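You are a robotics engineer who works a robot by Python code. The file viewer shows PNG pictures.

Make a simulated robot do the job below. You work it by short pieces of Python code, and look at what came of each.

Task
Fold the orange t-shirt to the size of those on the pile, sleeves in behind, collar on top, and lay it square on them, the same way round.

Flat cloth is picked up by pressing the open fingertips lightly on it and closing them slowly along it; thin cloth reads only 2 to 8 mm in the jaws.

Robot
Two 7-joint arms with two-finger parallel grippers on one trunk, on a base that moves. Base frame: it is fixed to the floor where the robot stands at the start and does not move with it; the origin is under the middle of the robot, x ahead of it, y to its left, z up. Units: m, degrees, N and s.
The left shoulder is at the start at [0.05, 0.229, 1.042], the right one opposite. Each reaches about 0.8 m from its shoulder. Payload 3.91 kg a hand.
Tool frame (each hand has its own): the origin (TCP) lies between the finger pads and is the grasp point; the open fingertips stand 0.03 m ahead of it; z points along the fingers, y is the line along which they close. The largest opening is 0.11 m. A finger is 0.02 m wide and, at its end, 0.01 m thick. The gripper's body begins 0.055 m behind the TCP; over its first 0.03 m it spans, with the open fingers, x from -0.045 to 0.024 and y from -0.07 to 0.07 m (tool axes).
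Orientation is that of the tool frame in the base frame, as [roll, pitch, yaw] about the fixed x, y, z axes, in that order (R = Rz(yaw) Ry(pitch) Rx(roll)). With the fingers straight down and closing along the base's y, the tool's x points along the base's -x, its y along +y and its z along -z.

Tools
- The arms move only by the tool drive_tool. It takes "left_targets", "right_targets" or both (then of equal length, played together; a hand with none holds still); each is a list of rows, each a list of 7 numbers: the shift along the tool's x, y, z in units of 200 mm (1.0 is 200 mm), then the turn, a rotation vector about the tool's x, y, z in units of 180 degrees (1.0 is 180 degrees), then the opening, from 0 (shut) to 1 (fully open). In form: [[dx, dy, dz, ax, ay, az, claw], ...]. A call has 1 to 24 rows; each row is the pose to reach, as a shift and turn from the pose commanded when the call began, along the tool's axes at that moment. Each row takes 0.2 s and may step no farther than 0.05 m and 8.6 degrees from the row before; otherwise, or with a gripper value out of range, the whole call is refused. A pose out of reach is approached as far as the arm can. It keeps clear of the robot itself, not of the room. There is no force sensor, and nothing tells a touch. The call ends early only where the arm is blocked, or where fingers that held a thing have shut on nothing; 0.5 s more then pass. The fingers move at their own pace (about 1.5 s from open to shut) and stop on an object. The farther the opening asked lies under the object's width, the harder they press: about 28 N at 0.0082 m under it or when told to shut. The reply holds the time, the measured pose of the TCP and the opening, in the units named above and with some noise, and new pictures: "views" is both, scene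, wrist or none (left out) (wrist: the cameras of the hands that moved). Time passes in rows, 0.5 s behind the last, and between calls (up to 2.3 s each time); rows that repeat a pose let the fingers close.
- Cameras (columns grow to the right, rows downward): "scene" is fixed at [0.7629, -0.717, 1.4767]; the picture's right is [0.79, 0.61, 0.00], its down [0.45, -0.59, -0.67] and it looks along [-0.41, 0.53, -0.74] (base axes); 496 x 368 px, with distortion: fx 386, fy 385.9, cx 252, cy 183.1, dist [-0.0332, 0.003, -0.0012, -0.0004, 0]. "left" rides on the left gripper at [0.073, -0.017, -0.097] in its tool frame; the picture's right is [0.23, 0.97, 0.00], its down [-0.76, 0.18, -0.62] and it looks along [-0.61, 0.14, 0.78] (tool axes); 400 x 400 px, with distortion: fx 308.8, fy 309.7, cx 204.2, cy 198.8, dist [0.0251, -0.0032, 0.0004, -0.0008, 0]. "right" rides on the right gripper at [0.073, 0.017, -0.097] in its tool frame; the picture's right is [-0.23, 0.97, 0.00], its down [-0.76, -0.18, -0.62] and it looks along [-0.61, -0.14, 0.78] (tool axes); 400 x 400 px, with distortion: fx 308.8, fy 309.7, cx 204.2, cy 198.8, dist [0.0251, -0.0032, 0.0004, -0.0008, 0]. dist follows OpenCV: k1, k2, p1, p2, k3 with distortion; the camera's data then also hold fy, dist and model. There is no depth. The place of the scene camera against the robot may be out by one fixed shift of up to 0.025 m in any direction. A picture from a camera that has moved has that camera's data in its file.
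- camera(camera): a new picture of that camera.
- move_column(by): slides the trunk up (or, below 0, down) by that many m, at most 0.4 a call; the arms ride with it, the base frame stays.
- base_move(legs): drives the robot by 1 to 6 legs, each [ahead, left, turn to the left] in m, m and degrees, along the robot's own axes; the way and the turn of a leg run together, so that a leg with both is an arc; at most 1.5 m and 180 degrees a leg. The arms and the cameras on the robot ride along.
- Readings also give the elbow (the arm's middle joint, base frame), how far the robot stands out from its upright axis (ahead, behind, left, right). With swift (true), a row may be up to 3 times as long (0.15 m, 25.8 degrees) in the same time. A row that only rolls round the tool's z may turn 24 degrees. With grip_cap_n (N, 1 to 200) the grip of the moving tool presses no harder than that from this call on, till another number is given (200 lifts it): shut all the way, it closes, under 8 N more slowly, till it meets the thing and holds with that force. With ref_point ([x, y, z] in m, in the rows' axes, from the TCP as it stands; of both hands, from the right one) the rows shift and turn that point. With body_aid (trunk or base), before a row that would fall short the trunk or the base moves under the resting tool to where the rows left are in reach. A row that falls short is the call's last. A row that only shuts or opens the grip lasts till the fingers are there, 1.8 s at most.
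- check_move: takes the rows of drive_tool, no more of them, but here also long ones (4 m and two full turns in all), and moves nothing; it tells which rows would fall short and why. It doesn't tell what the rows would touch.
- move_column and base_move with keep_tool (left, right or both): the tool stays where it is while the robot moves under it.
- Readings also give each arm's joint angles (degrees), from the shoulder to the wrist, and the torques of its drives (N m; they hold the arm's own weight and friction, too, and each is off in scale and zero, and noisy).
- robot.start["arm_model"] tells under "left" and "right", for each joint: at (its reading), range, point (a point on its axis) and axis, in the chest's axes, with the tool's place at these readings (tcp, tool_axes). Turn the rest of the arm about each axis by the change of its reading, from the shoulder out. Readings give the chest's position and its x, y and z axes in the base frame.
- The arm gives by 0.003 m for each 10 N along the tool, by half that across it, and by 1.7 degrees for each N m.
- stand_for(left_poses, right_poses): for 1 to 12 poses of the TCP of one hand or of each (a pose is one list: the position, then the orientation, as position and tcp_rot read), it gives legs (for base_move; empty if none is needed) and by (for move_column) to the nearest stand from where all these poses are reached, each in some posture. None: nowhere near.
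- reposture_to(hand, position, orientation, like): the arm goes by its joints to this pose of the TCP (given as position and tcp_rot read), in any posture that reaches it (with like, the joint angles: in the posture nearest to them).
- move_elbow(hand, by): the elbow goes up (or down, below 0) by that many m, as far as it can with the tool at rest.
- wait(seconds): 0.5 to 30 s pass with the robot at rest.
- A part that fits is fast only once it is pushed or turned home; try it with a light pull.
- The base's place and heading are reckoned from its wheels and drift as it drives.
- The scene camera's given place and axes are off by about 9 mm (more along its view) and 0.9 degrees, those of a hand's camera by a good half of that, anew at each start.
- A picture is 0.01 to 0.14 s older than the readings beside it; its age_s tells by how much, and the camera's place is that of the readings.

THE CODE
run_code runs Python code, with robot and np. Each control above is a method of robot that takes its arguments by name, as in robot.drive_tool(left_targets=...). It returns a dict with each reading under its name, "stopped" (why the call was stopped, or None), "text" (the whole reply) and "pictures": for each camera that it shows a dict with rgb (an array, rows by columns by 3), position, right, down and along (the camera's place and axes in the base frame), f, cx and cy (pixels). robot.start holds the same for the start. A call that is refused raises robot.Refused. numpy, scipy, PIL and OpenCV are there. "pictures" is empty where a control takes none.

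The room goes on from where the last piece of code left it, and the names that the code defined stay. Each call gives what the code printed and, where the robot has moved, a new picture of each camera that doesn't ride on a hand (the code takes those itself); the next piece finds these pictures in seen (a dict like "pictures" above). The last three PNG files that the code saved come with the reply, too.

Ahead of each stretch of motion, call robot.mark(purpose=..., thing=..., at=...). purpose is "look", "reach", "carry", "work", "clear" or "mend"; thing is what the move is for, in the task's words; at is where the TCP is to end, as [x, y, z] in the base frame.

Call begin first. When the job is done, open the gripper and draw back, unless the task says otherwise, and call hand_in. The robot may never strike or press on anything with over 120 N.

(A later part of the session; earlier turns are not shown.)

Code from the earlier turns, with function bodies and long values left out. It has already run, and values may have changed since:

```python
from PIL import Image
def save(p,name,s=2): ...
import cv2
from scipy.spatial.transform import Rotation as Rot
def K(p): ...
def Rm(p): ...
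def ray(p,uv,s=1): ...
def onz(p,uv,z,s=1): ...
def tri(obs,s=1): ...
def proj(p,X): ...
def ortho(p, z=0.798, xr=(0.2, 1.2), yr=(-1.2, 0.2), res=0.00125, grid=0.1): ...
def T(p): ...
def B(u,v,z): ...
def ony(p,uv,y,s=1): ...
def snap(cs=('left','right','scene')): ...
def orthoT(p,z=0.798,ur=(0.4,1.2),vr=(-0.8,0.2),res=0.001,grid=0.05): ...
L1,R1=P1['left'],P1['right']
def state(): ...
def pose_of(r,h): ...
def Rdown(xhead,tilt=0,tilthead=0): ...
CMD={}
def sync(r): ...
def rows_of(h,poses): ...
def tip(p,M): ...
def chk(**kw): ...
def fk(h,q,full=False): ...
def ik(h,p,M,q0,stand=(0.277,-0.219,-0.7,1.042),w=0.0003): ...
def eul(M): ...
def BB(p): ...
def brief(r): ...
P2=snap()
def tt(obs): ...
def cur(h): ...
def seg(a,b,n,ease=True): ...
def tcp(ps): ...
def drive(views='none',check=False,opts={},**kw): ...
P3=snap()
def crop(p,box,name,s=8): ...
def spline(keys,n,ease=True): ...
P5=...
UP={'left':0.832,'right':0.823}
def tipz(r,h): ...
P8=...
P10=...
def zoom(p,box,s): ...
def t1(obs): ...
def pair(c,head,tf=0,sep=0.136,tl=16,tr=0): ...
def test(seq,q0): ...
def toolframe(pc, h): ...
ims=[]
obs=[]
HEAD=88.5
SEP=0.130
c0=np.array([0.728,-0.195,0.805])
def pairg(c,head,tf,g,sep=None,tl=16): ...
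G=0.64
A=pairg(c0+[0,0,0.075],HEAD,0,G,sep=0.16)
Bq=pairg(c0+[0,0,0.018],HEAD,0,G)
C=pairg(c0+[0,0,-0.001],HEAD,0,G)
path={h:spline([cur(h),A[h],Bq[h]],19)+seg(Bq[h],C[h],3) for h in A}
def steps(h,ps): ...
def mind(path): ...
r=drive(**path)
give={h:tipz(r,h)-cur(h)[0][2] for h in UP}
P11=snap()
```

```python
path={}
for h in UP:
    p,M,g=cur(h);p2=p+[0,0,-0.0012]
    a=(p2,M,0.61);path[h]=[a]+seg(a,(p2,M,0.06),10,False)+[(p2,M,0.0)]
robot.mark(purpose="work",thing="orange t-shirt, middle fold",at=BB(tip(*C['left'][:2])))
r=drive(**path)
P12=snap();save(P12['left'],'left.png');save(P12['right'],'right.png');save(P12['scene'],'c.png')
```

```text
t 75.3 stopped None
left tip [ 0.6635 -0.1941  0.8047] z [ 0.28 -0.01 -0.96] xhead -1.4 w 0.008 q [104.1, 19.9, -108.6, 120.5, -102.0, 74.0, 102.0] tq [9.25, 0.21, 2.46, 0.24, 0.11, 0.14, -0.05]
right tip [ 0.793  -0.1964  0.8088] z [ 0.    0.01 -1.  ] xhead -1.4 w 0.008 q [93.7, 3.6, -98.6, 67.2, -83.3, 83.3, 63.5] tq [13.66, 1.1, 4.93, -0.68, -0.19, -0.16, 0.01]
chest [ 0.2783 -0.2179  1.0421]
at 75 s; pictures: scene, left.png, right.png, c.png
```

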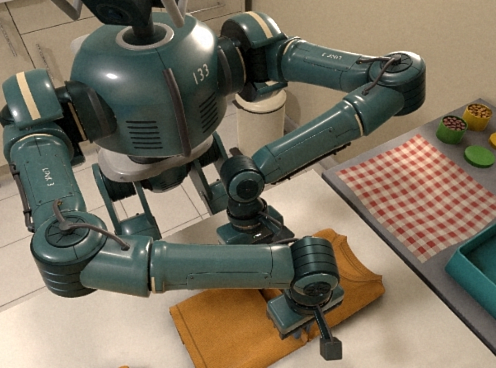

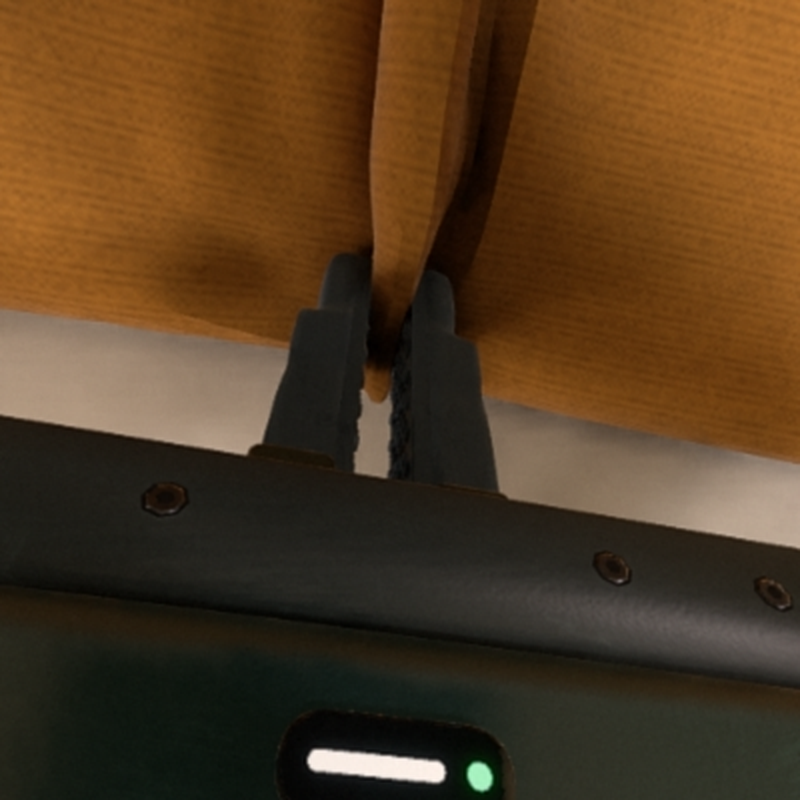

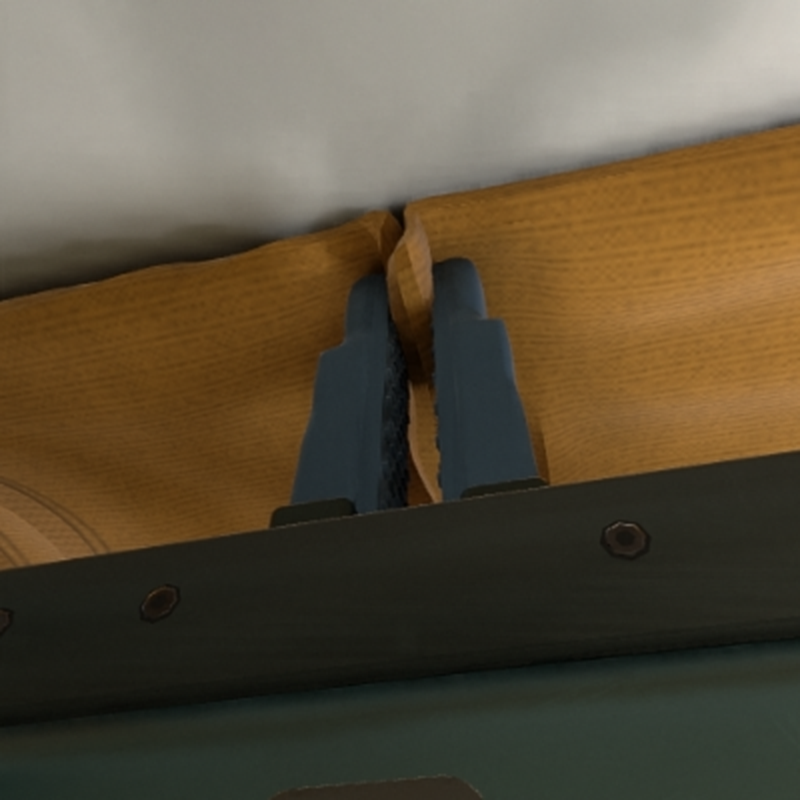

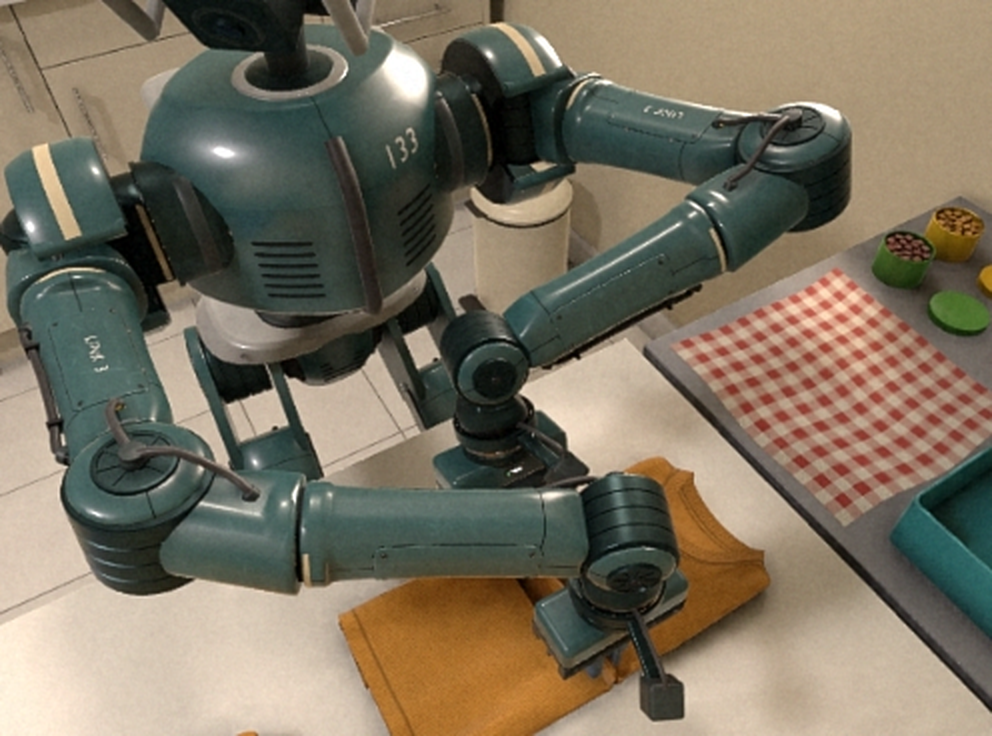

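```python
c1=np.array([0.728,-0.195,0.92]);SEP=0.132
A=pairg(c1,HEAD,0,0)
path={h:seg(cur(h),A[h],10) for h in A}
c=drive(check=True,**path)
robot.mark(purpose="work",thing="orange t-shirt, middle fold",at=BB(tip(*A['left'][:2])+[0,0,0.15]))
r=drive(**path)
P13=snap();save(P13['left'],'left.png');save(P13['right'],'right.png');save(P13['scene'],'c.png')
```

```text
CHECK every row is in reach
t 77.7 stopped None
left tip [ 0.6625 -0.1936  0.9186] z [ 0.28 -0.01 -0.96] xhead -1.3 w 0.0072 q [115.3, 22.6, -97.2, 118.3, -84.2, 82.5, 94.4] tq [12.39, 0.27, 4.61, -2.63, -0.28, 0.11, -0.08]
right tip [ 0.7937 -0.1969  0.9229] z [ 0.    0.01 -1.  ] xhead -1.4 w 0.0072 q [103.7, 2.8, -92.4, 63.5, -76.8, 94.2, 61.5] tq [16.95, 1.08, 6.88, -1.76, -0.09, -0.12, 0.02]
chest [ 0.2794 -0.218   1.0422]
at 78 s; pictures: scene, left.png, right.png, c.png
```

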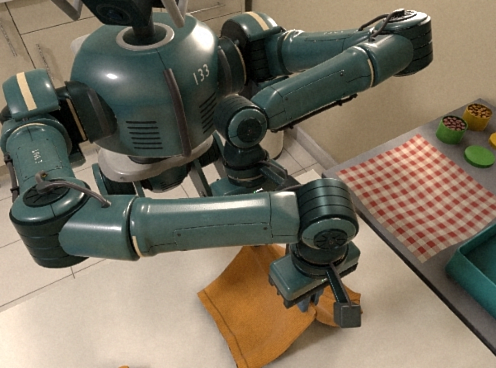

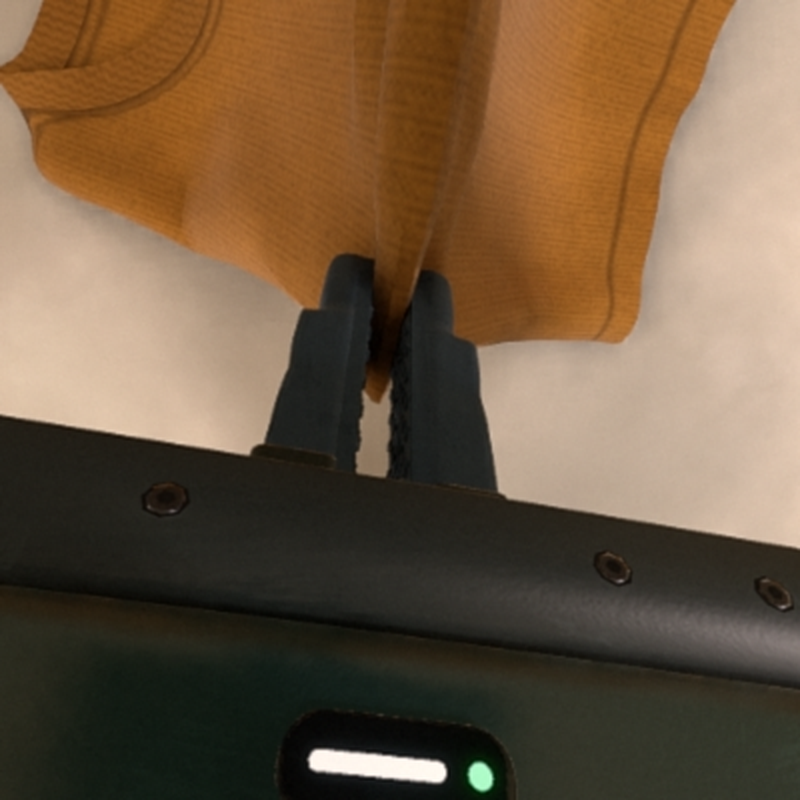

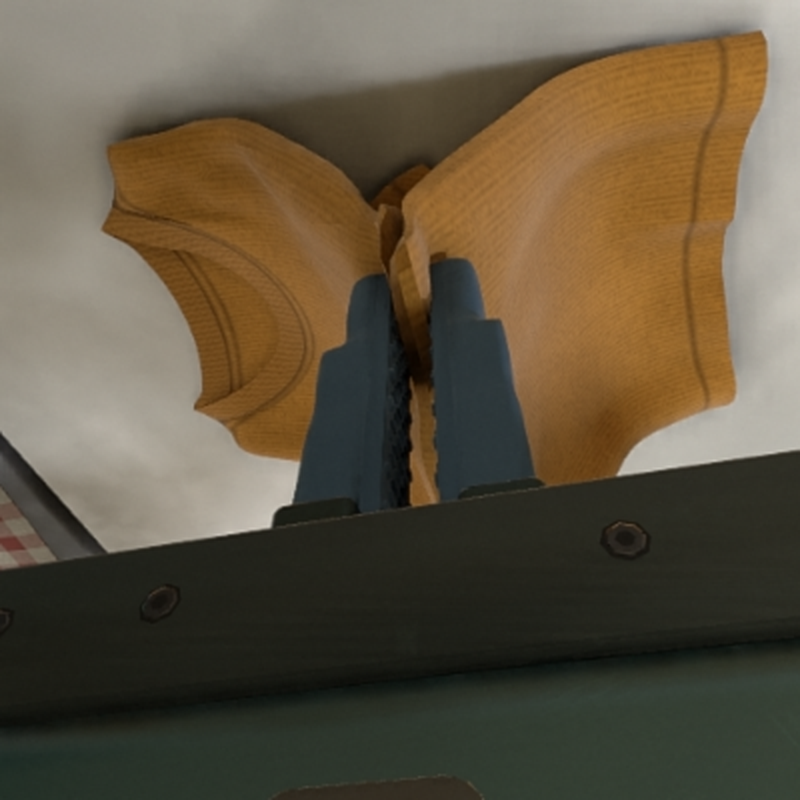

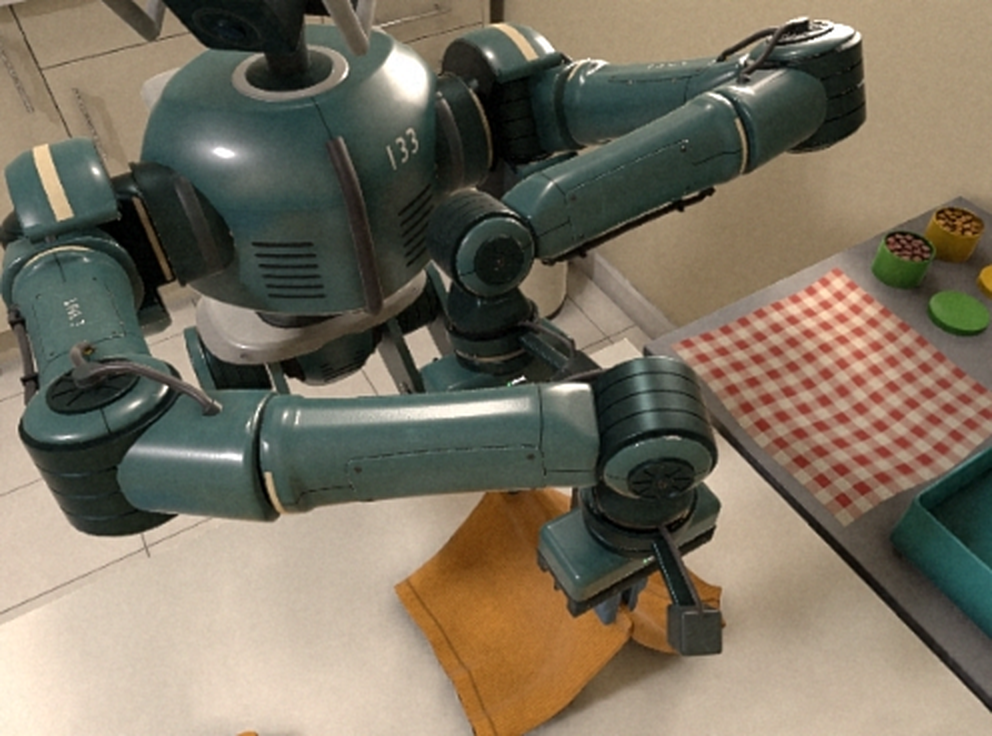

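```python
robot.mark(purpose="carry",thing="orange t-shirt",at=BB(tip(*A['left'][:2])+[0,0,0.15]))
r=robot.move_column(by=0.15);brief(r);print(r['stands out'])
def resync(r):
    g={h:CMD[h][2] for h in CMD};sync(r)
    for h in g: CMD[h][2]=g[h]
resync(r)
P14=snap();save(P14['left'],'left.png');save(P14['right'],'right.png');save(P14['scene'],'c.png')
```

```text
t 80.9 stopped None
left tip [ 0.6625 -0.1935  1.0674] z [ 0.28 -0.01 -0.96] xhead -1.3 w 0.0072 q [115.4, 22.6, -97.4, 118.3, -84.2, 82.4, 94.4] tq [12.84, -0.11, 4.9, -2.95, -0.18, 0.18, -0.08]
right tip [ 0.7944 -0.1968  1.0716] z [ 0.    0.01 -1.  ] xhead -1.4 w 0.0072 q [104.6, 2.6, -94.1, 63.4, -75.3, 93.2, 61.1] tq [17.21, 1.94, 7.0, -1.93, -0.06, -0.07, -0.02]
chest [ 0.2795 -0.2178  1.1918]
[0.61, 0.3, 0.39, 0.3]
at 82 s; pictures: scene, left.png, right.png, c.png
```

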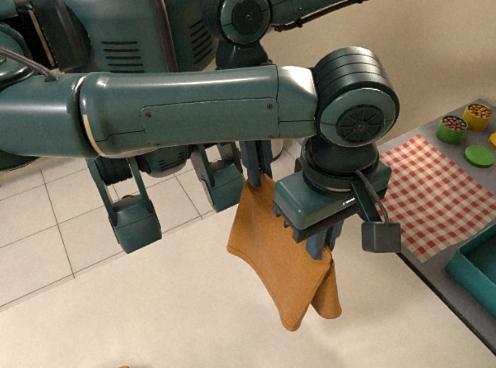

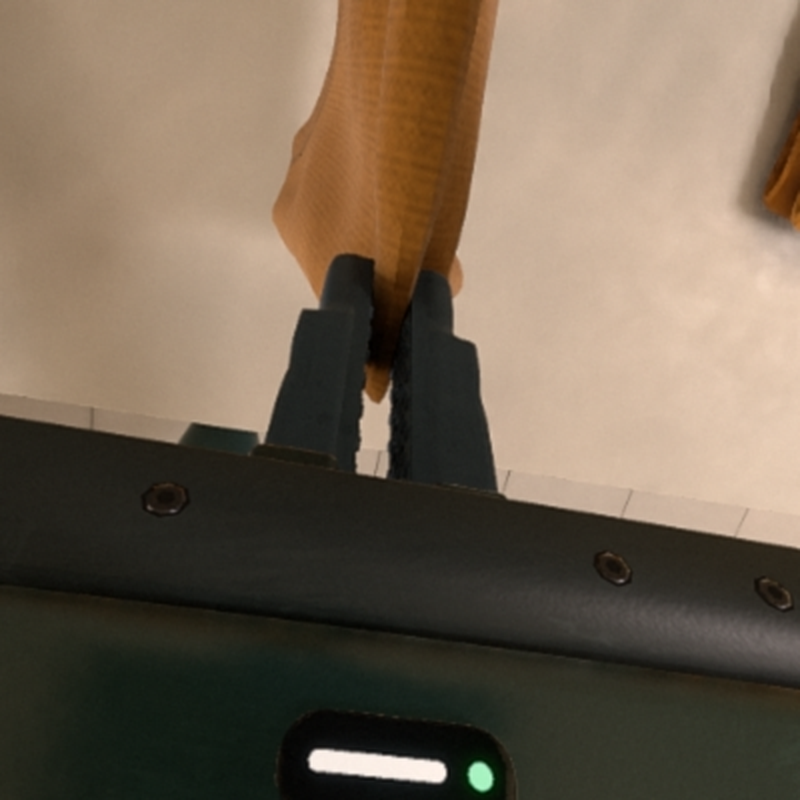

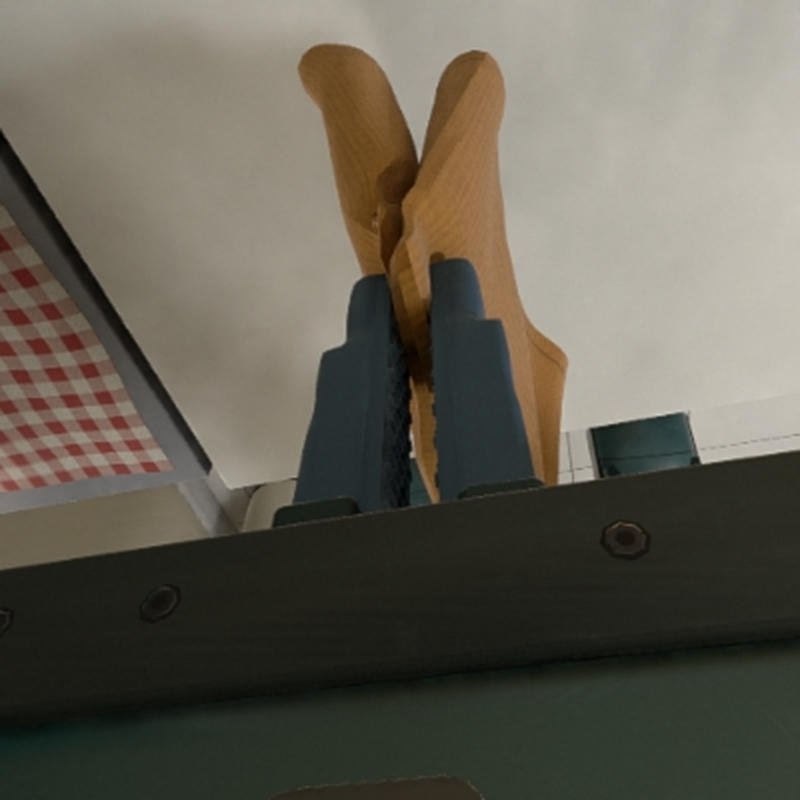

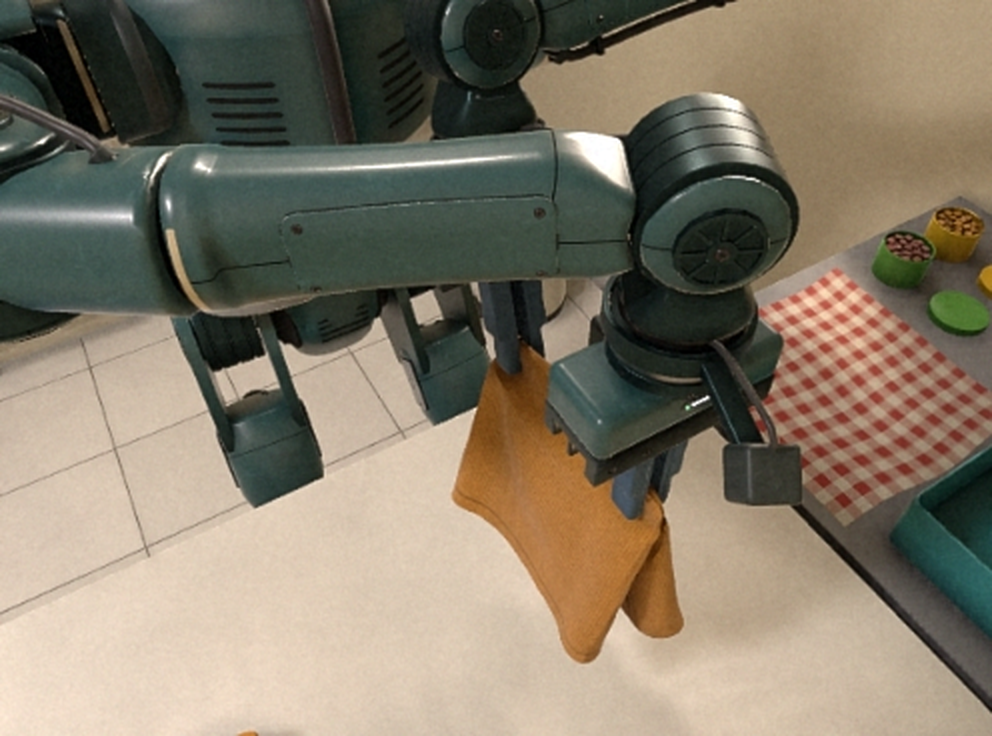

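```python
s2=(0.279,-0.338,-6,1.192)
q0={h:r[h+'_joint angles'] for h in ['left','right']}
test([(s2,([0.72,-0.36,1.07],83)),(s2,([0.83,-0.46,1.07],45,8)),(s2,([0.93,-0.538,1.05],2,20)),(s2,([0.82,-0.543,0.93],2,27)),(s2,([0.725,-0.546,0.845],2,30)),(s2,([0.69,-0.546,0.87],2,22))],q0)
robot.mark(purpose="carry",thing="orange t-shirt",at=BB([0.66,-0.35,1.096]))
r=robot.base_move(legs=[[0.008,-0.12,-5.3]]);brief(r);print(r['robot x, y, heading'])
resync(r)
P15=snap();save(P15['left'],'left.png');save(P15['right'],'right.png')
```

```text
left (0.279, -0.338, -6, 1.192) ([0.72, -0.36, 1.07], 83) [116.  22. -97. 119. -84.  82.  96.] 0.0 [ 0.63 -0.05  1.32]
left (0.279, -0.338, -6, 1.192) ([0.83, -0.46, 1.07], 45, 8) [109.  13. -98.  89. -87.  78.  36.] 0.0 [ 0.65 -0.1   1.29]
left (0.279, -0.338, -6, 1.192) ([0.93, -0.538, 1.05], 2, 20) [ 98.  -4. -95.  42. -87.  67. -38.] 0.0 [ 0.65 -0.19  1.23]
left (0.279, -0.338, -6, 1.192) ([0.82, -0.543, 0.93], 2, 27) [  89.    7. -103.   84. -118.   60.    1.] 0.0 [ 0.66 -0.13  1.18]
left (0.279, -0.338, -6, 1.192) ([0.725, -0.546, 0.845], 2, 30) [  79.    5. -109.   97. -140.   66.   23.] 0.0 [ 0.65 -0.14  1.12]
left (0.279, -0.338, -6, 1.192) ([0.69, -0.546, 0.87], 2, 22) [  80.    6. -105.  102. -130.   69.   21.] 0.0 [ 0.66 -0.13  1.14]
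right (0.279, -0.338, -6, 1.192) ([0.72, -0.36, 1.07], 83) [105.   4. -94.  66. -75.  93.  63.] 0.0 [ 0.6  -0.6   1.27]
right (0.279, -0.338, -6, 1.192) ([0.83, -0.46, 1.07], 45, 8) [103.  16. -96.  54. -77.  88.  77.] 0.0 [ 0.59 -0.67  1.26]
right (0.279, -0.338, -6, 1.192) ([0.93, -0.538, 1.05], 2, 20) [ 101.   25. -100.   56.  -86.   73.  113.] 0.0 [ 0.58 -0.71  1.25]
right (0.279, -0.338, -6, 1.192) ([0.82, -0.543, 0.93], 2, 27) [  92.   48. -104.   99. -112.   59.  142.] 0.0 [ 0.5  -0.81  1.19]
right (0.279, -0.338, -6, 1.192) ([0.725, -0.546, 0.845], 2, 30) [  79.   58. -108.  117. -139.   55.  160.] 0.0 [ 0.45 -0.84  1.15]
right (0.279, -0.338, -6, 1.192) ([0.69, -0.546, 0.87], 2, 22) [  84.   61. -107.  122. -125.   62.  154.] 0.0 [ 0.44 -0.85  1.17]
t 84.4 stopped None
left tip [ 0.664  -0.3489  1.0685] z [ 0.28 -0.03 -0.96] xhead -6.8 w 0.0072 q [115.5, 22.6, -97.3, 118.3, -84.1, 82.4, 94.4] tq [11.76, 0.08, 4.75, -2.61, -0.31, 0.06, -0.08]
right tip [ 0.7944 -0.3651  1.0725] z [ 0.    0.01 -1.  ] xhead -6.9 w 0.0072 q [104.6, 2.7, -94.1, 63.5, -75.3, 93.2, 61.1] tq [16.94, 2.53, 6.81, -1.35, -0.11, -0.2, 0.06]
chest [ 0.28   -0.3362  1.1919]
[0.1425, -0.4116, -27.9]
at 86 s; pictures: scene, left.png, right.png
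```

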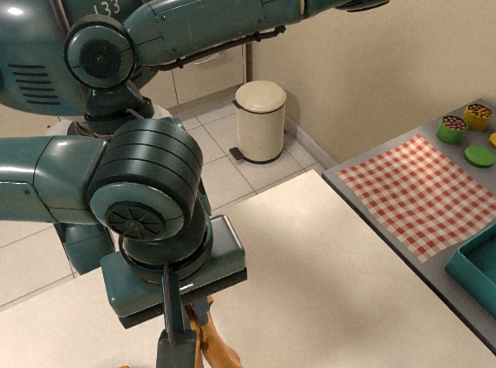

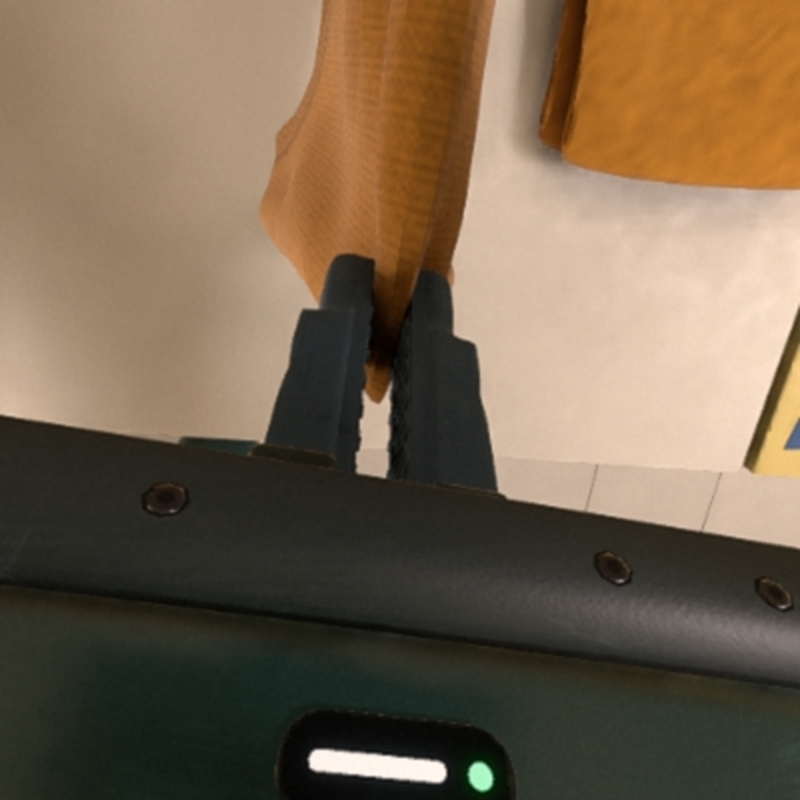

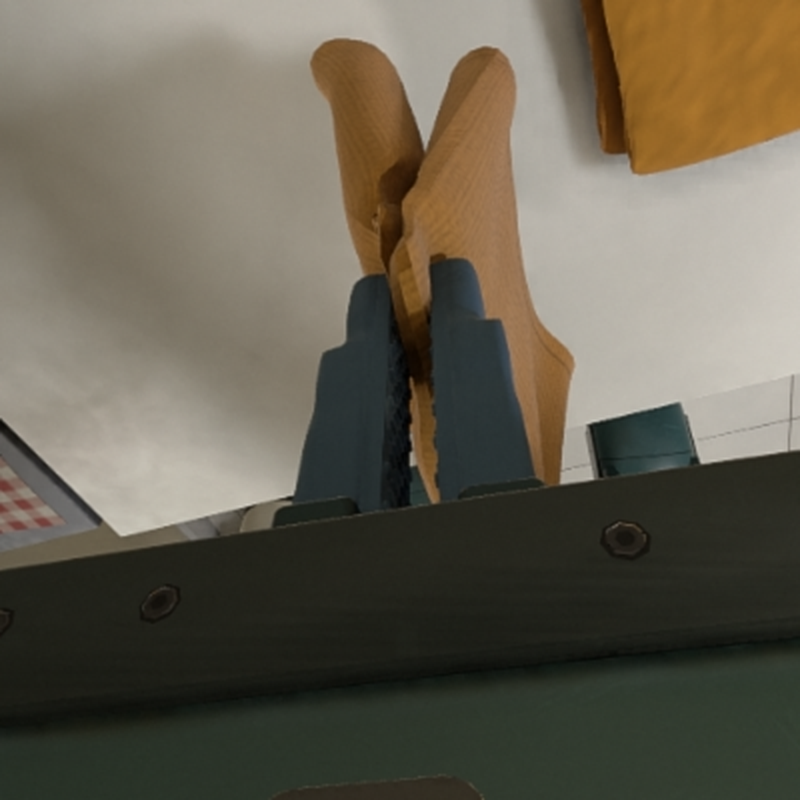

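```python
L15,R15=P15['left'],P15['right']
print(tt([(L15,(564,157)),(R15,(635,173))]),tt([(L15,(542,143)),(R15,(605,152))]))
print(tt([(R1,(553,270)),(R15,(635,173))]),tt([(R1,(553,270)),(L15,(564,157))]))
print('table corner',T(onz(R15,(121,537),0.80,2)),T(onz(L15,(746,471),0.797,2)))
a=orthoT(L15,0.822,ur=(0.65,0.97),vr=(-0.7,-0.38),res=0.0006,grid=0.02);b=orthoT(R15,0.826,ur=(0.65,0.97),vr=(-0.7,-0.38),res=0.0006,grid=0.02);c_=orthoT(R1,0.825,ur=(0.65,0.97),vr=(-0.7,-0.38),res=0.0006,grid=0.02)
Image.fromarray(np.hstack([a,b,c_])).save('a.png')
```

```text
(array([ 0.6996, -0.4652,  0.8162]), [0.0098, 0.0098]) (array([ 0.7065, -0.4566,  0.787 ]), [0.0085, 0.0085])
(array([ 0.7012, -0.4668,  0.8306]), [0.0053, 0.0053]) (array([ 0.7036, -0.4575,  0.8181]), [0.0036, 0.0036])
table corner [0.496  0.0526 0.8   ] [ 0.4872 -0.6537  0.797 ]
at 86 s; pictures: a.png
```

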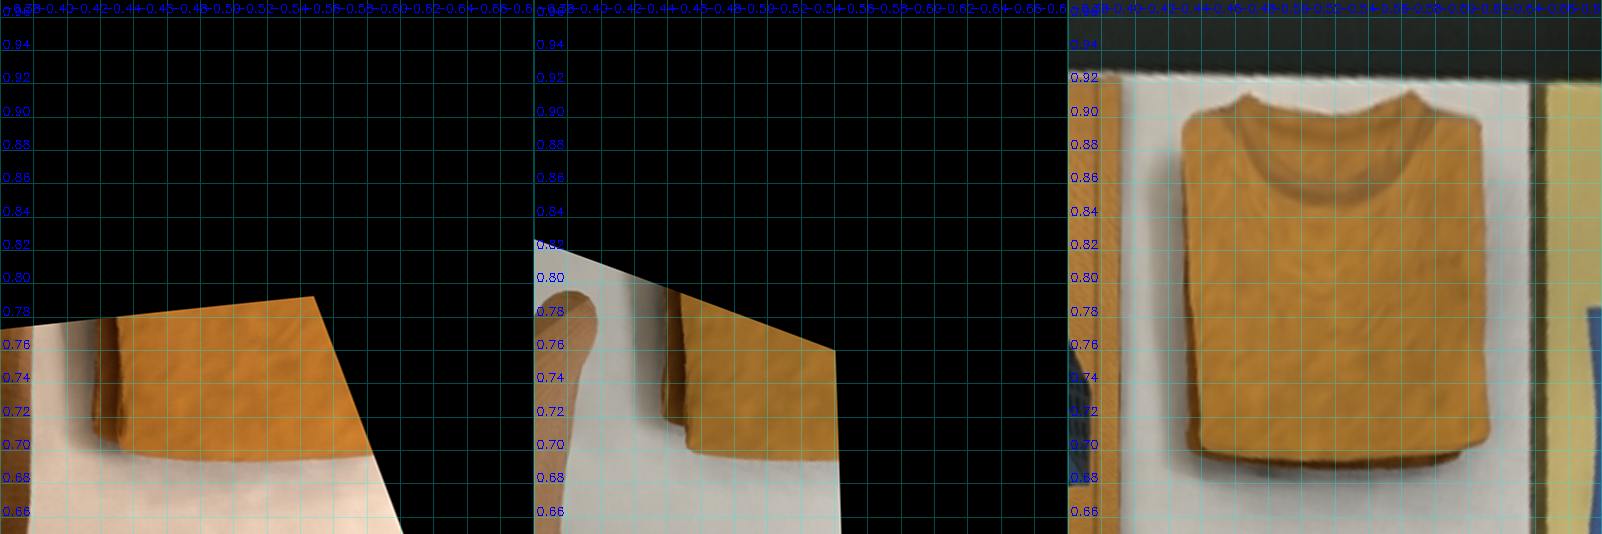

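```python
def pairpath(keys,n,ease=True):
    """keys rows: u,v,z,head,tf,g,weight-less; rigid motion of both hands"""
    from scipy.interpolate import PchipInterpolator
    Kk=np.array(keys,float);d=np.r_[0,np.cumsum(np.linalg.norm(np.diff(Kk[:,:3],axis=0),axis=1)+1e-4)];d/=d[-1]
    f=PchipInterpolator(d,Kk);out={'left':[],'right':[]}
    for i in range(1,n+1):
        s=i/n
        if ease: s=0.45*s+0.55*(0.5-0.5*np.cos(np.pi*s))
        k=f(min(s,1));pp=pairg(k[:3],k[3],k[4],k[5])
        for h in out: out[h].append(pp[h])
    return out
cc=(cur('left')[0]+cur('right')[0])/2-[0,0,0.0006];dd=cur('left')[0]-cur('right')[0];hd=np.degrees(np.arctan2(dd[1],dd[0]))-90
print(cc,hd,np.linalg.norm(dd[:2]))
path=pairpath([[*cc,hd,0,0],[0.825,-0.462,1.072,42,9,0],[0.93,-0.537,1.05,1.5,20,0]],20)
print([steps(h,path[h]) for h in path],mind(path).min())
c=drive(check=True,**path)
if 'every row' in c['text']:
    robot.mark(purpose="carry",thing="orange t-shirt",at=BB(tip(*path['left'][-1][:2])))
    r=drive(**path)
    P16=snap();save(P16['left'],'left.png');save(P16['right'],'right.png')
```

```text
[ 0.7292 -0.357   1.0699] 82.94713236943934 0.1313224413228815
[array([0.0195, 5.5085]), array([0.0191, 5.5085])] 0.031
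CHECK every row is in reach
t 90.9 stopped None
left tip [ 0.9279 -0.4713  1.0484] z [ 0.34 -0.27 -0.9 ] xhead -94.0 w 0.0068 q [97.4, -3.7, -93.7, 42.1, -88.2, 68.1, -38.1] tq [20.24, 0.75, 3.41, -0.49, -0.38, -0.42, -0.08]
right tip [ 0.9319 -0.6025  1.0527] z [ 0.34  0.01 -0.94] xhead -88.5 w 0.0072 q [101.4, 24.2, -99.6, 55.7, -86.7, 73.6, 113.9] tq [19.13, 0.32, 6.24, -1.16, -0.18, -0.51, 0.07]
chest [ 0.2801 -0.3362  1.1919]
at 92 s; pictures: scene, left.png, right.png
```

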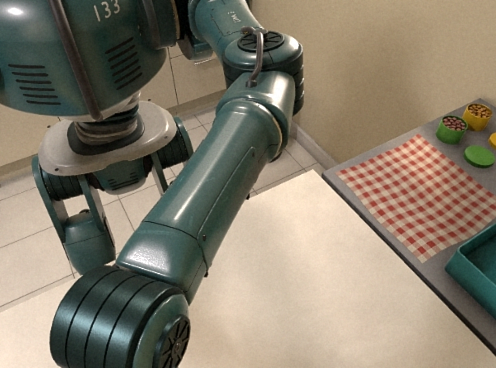

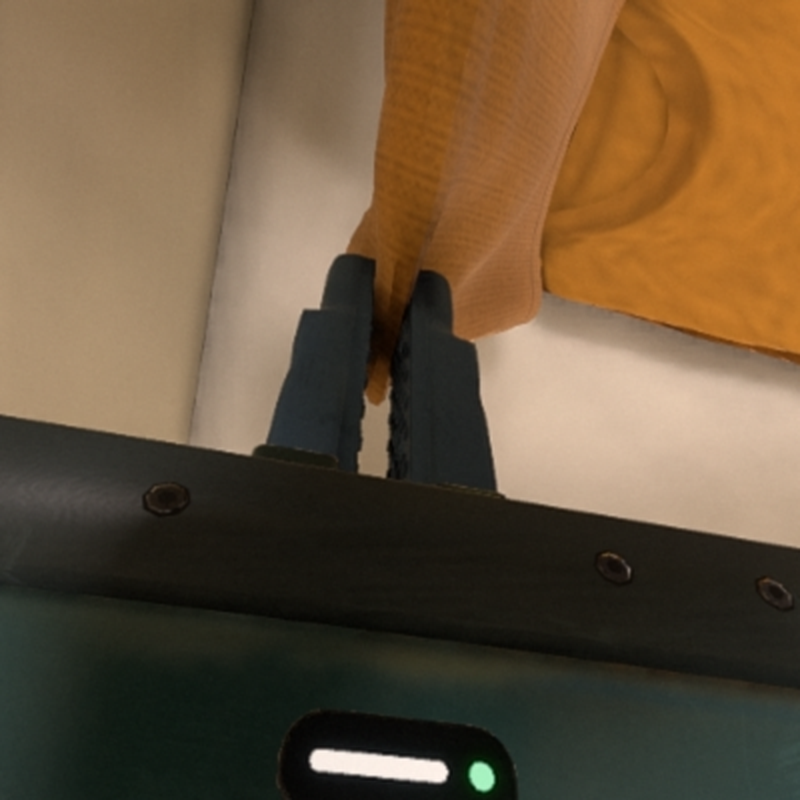

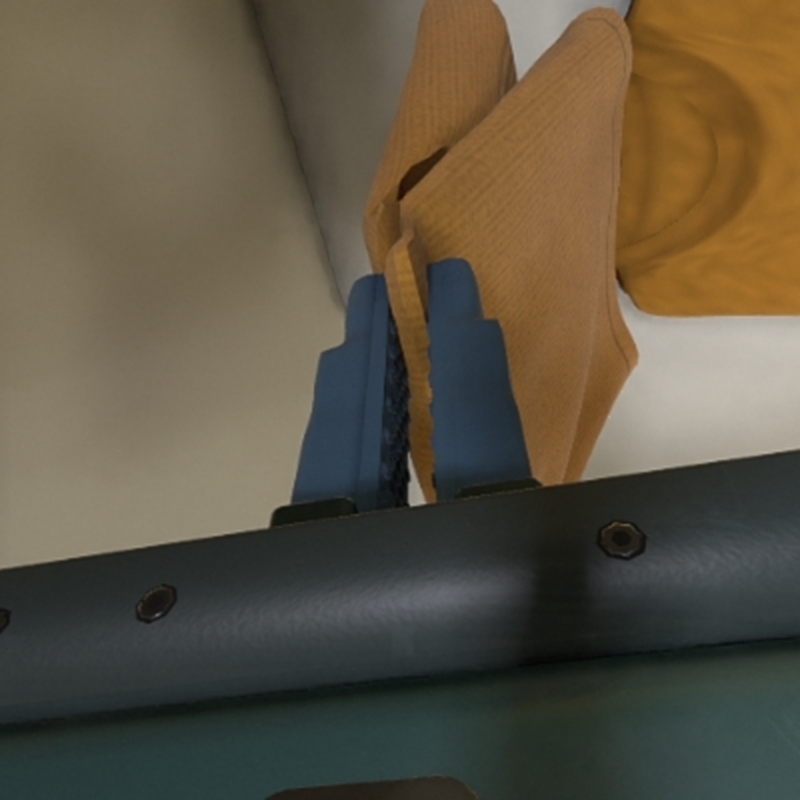

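```python
L16,R16=P16['left'],P16['right']
print('hem L corner',tt([(L16,(538,316)),(R16,(636,364))]))
for z in [0.85,0.865,0.88]: print(z,T(onz(R16,(622,20),z,2)),T(onz(R16,(636,364),z,2)),T(onz(L16,(538,316),z,2)),'shoulder',T(onz(R16,(465,0),z-0.01,2)))
print('collar outer',tt([(R16,(762,135)),(R1,(493,433))]),tt([(L16,(711,112)),(R1,(493,433))]))
print('FL',tt([(R16,(636,312)),(R1,(586,458))]))
a=orthoT(L16,0.822,ur=(0.72,1.04),vr=(-0.7,-0.38),res=0.0006,grid=0.02);b=orthoT(R16,0.827,ur=(0.72,1.04),vr=(-0.7,-0.38),res=0.0006,grid=0.02);c_=orthoT(R1,0.825,ur=(0.72,1.04),vr=(-0.7,-0.38),res=0.0006,grid=0.02)
Image.fromarray(np.hstack([a,b,c_])).save('a.png')
```

```text
hem L corner (array([ 0.8982, -0.4387,  0.8556]), [0.0057, 0.0057])
0.85 [ 0.9033 -0.6172  0.85  ] [ 0.8928 -0.4341  0.85  ] [ 0.904 -0.438  0.85 ] shoulder [ 0.9735 -0.6338  0.84  ]
0.865 [ 0.9019 -0.6201  0.865 ] [ 0.8919 -0.4456  0.865 ] [ 0.9037 -0.441   0.865 ] shoulder [ 0.969  -0.6358  0.855 ]
0.88 [ 0.9005 -0.6229  0.88  ] [ 0.8911 -0.4571  0.88  ] [ 0.9034 -0.444   0.88  ] shoulder [ 0.9644 -0.6378  0.87  ]
collar outer (array([ 0.8452, -0.5387,  0.8177]), [0.0136, 0.0136]) (array([ 0.8553, -0.5406,  0.8188]), [0.0141, 0.0141])
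FL (array([ 0.8963, -0.4512,  0.8232]), [0.0022, 0.0022])
at 92 s; pictures: a.png
```

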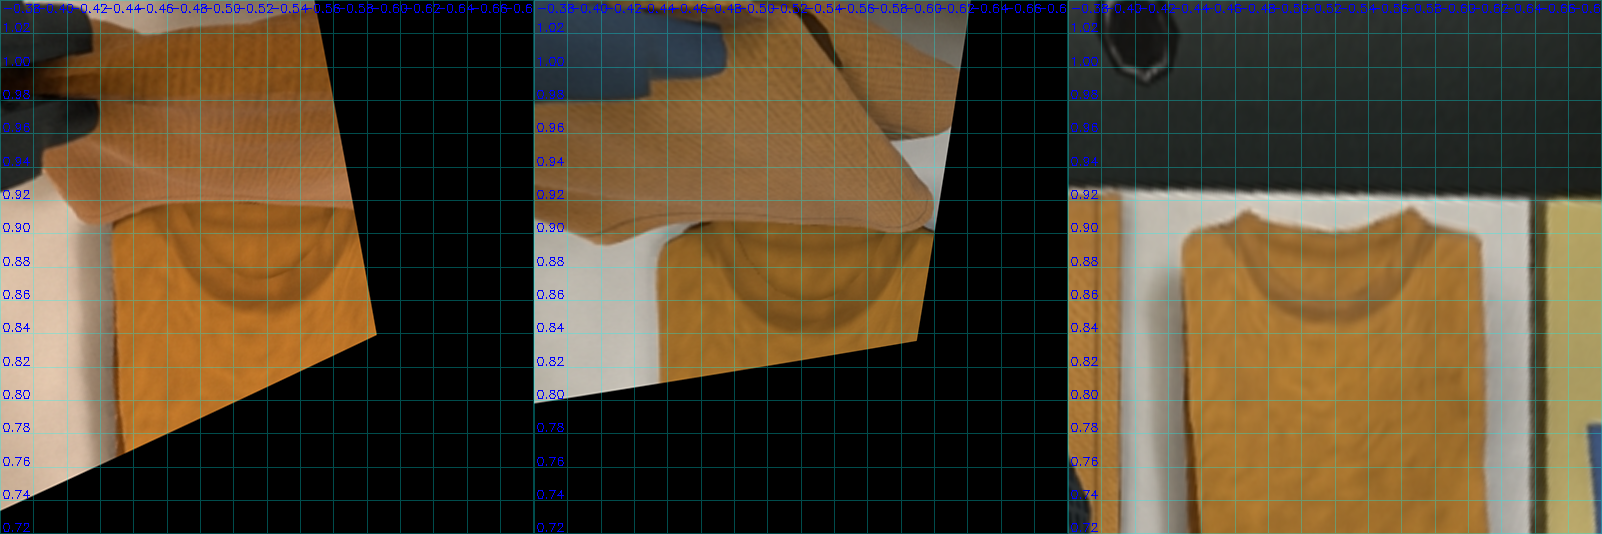

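```python
path=pairpath([[0.93,-0.537,1.05,1.5,20,0],[0.945,-0.539,1.022,1.5,20,0],[0.94,-0.54,1.003,1.5,20,0],[0.905,-0.541,0.993,1.5,21,0],[0.855,-0.542,0.962,1.5,23,0],[0.787,-0.544,0.903,1.5,27,0],[0.742,-0.545,0.862,1.5,30,0],[0.722,-0.546,0.846,1.5,31,0]],23)
print([steps(h,path[h]) for h in path],mind(path).min())
c=drive(check=True,**path)
if 'every row' in c['text']:
    robot.mark(purpose="carry",thing="orange t-shirt, onto the pile",at=BB(tip(*path['left'][-1][:2])))
    r=drive(**path)
    P17=snap();save(P17['left'],'left.png');save(P17['right'],'right.png');save(P17['scene'],'c.png')
```

```text
[array([0.0188, 0.8276]), array([0.0188, 0.8276])] 0.031
CHECK every row is in reach
t 97.5 stopped None
left tip [ 0.7227 -0.48    0.8493] z [ 0.51 -0.26 -0.82] xhead -96.9 w 0.0076 q [85.5, 1.9, -116.0, 97.6, -137.9, 62.7, 30.2] tq [8.61, -2.0, 2.77, 2.71, 0.69, -0.54, 0.05]
right tip [ 0.7264 -0.6119  0.8523] z [ 0.53  0.01 -0.85] xhead -88.5 w 0.008 q [79.9, 58.3, -109.3, 118.7, -141.9, 54.8, 163.0] tq [5.8, 1.76, 3.1, 1.7, 0.49, 0.48, 0.06]
chest [ 0.2797 -0.3359  1.1924]
at 99 s; pictures: scene, left.png, right.png, c.png
```

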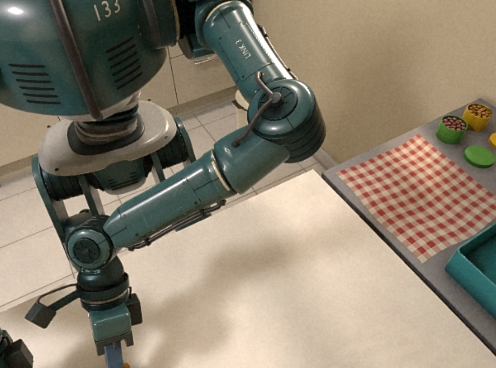

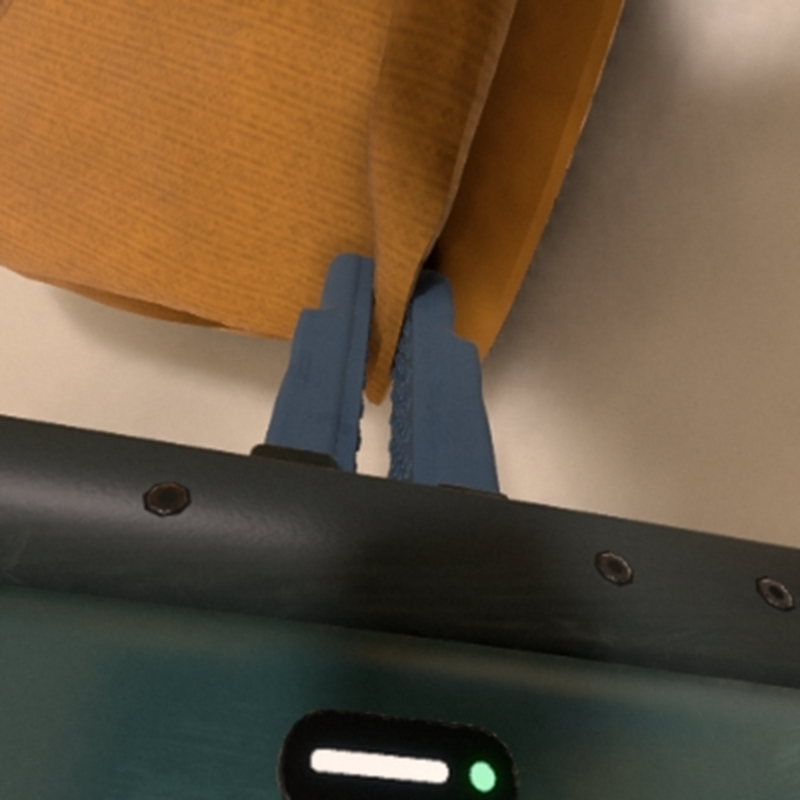

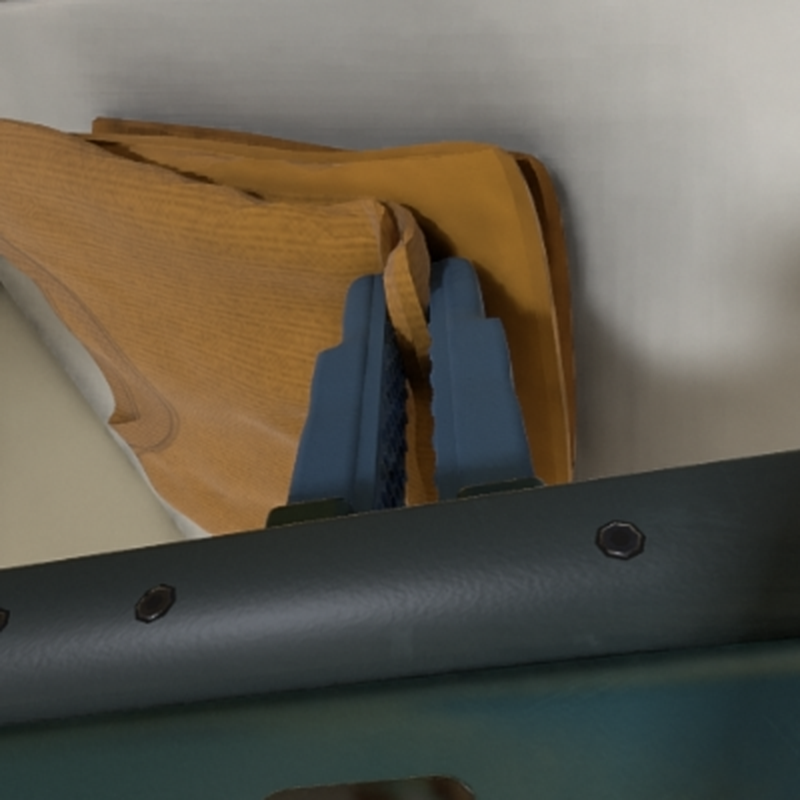

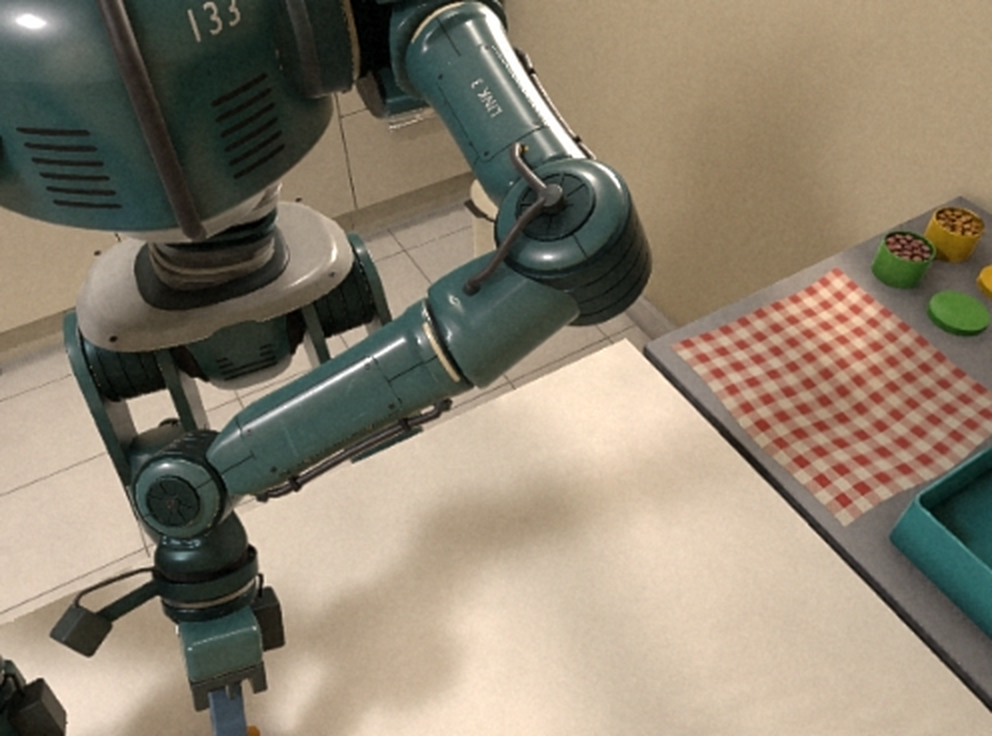

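```python
L17,R17=P17['left'],P17['right']
print('NR top',tt([(R17,(505,150)),(R1,(327,324))]))
a=orthoT(L17,0.836,ur=(0.65,0.99),vr=(-0.7,-0.38),res=0.0006,grid=0.02);b=orthoT(R17,0.84,ur=(0.65,0.99),vr=(-0.7,-0.38),res=0.0006,grid=0.02);c_=orthoT(R1,0.83,ur=(0.65,0.99),vr=(-0.7,-0.38),res=0.0006,grid=0.02)
Image.fromarray(np.hstack([a,b,c_])).save('a.png')
Image.fromarray(zoom(R17,(0,40,300,280),4)).save('b.png')
```

```text
NR top (array([ 0.7141, -0.6352,  0.8149]), [0.0013, 0.0013])
at 99 s; pictures: a.png, b.png
```

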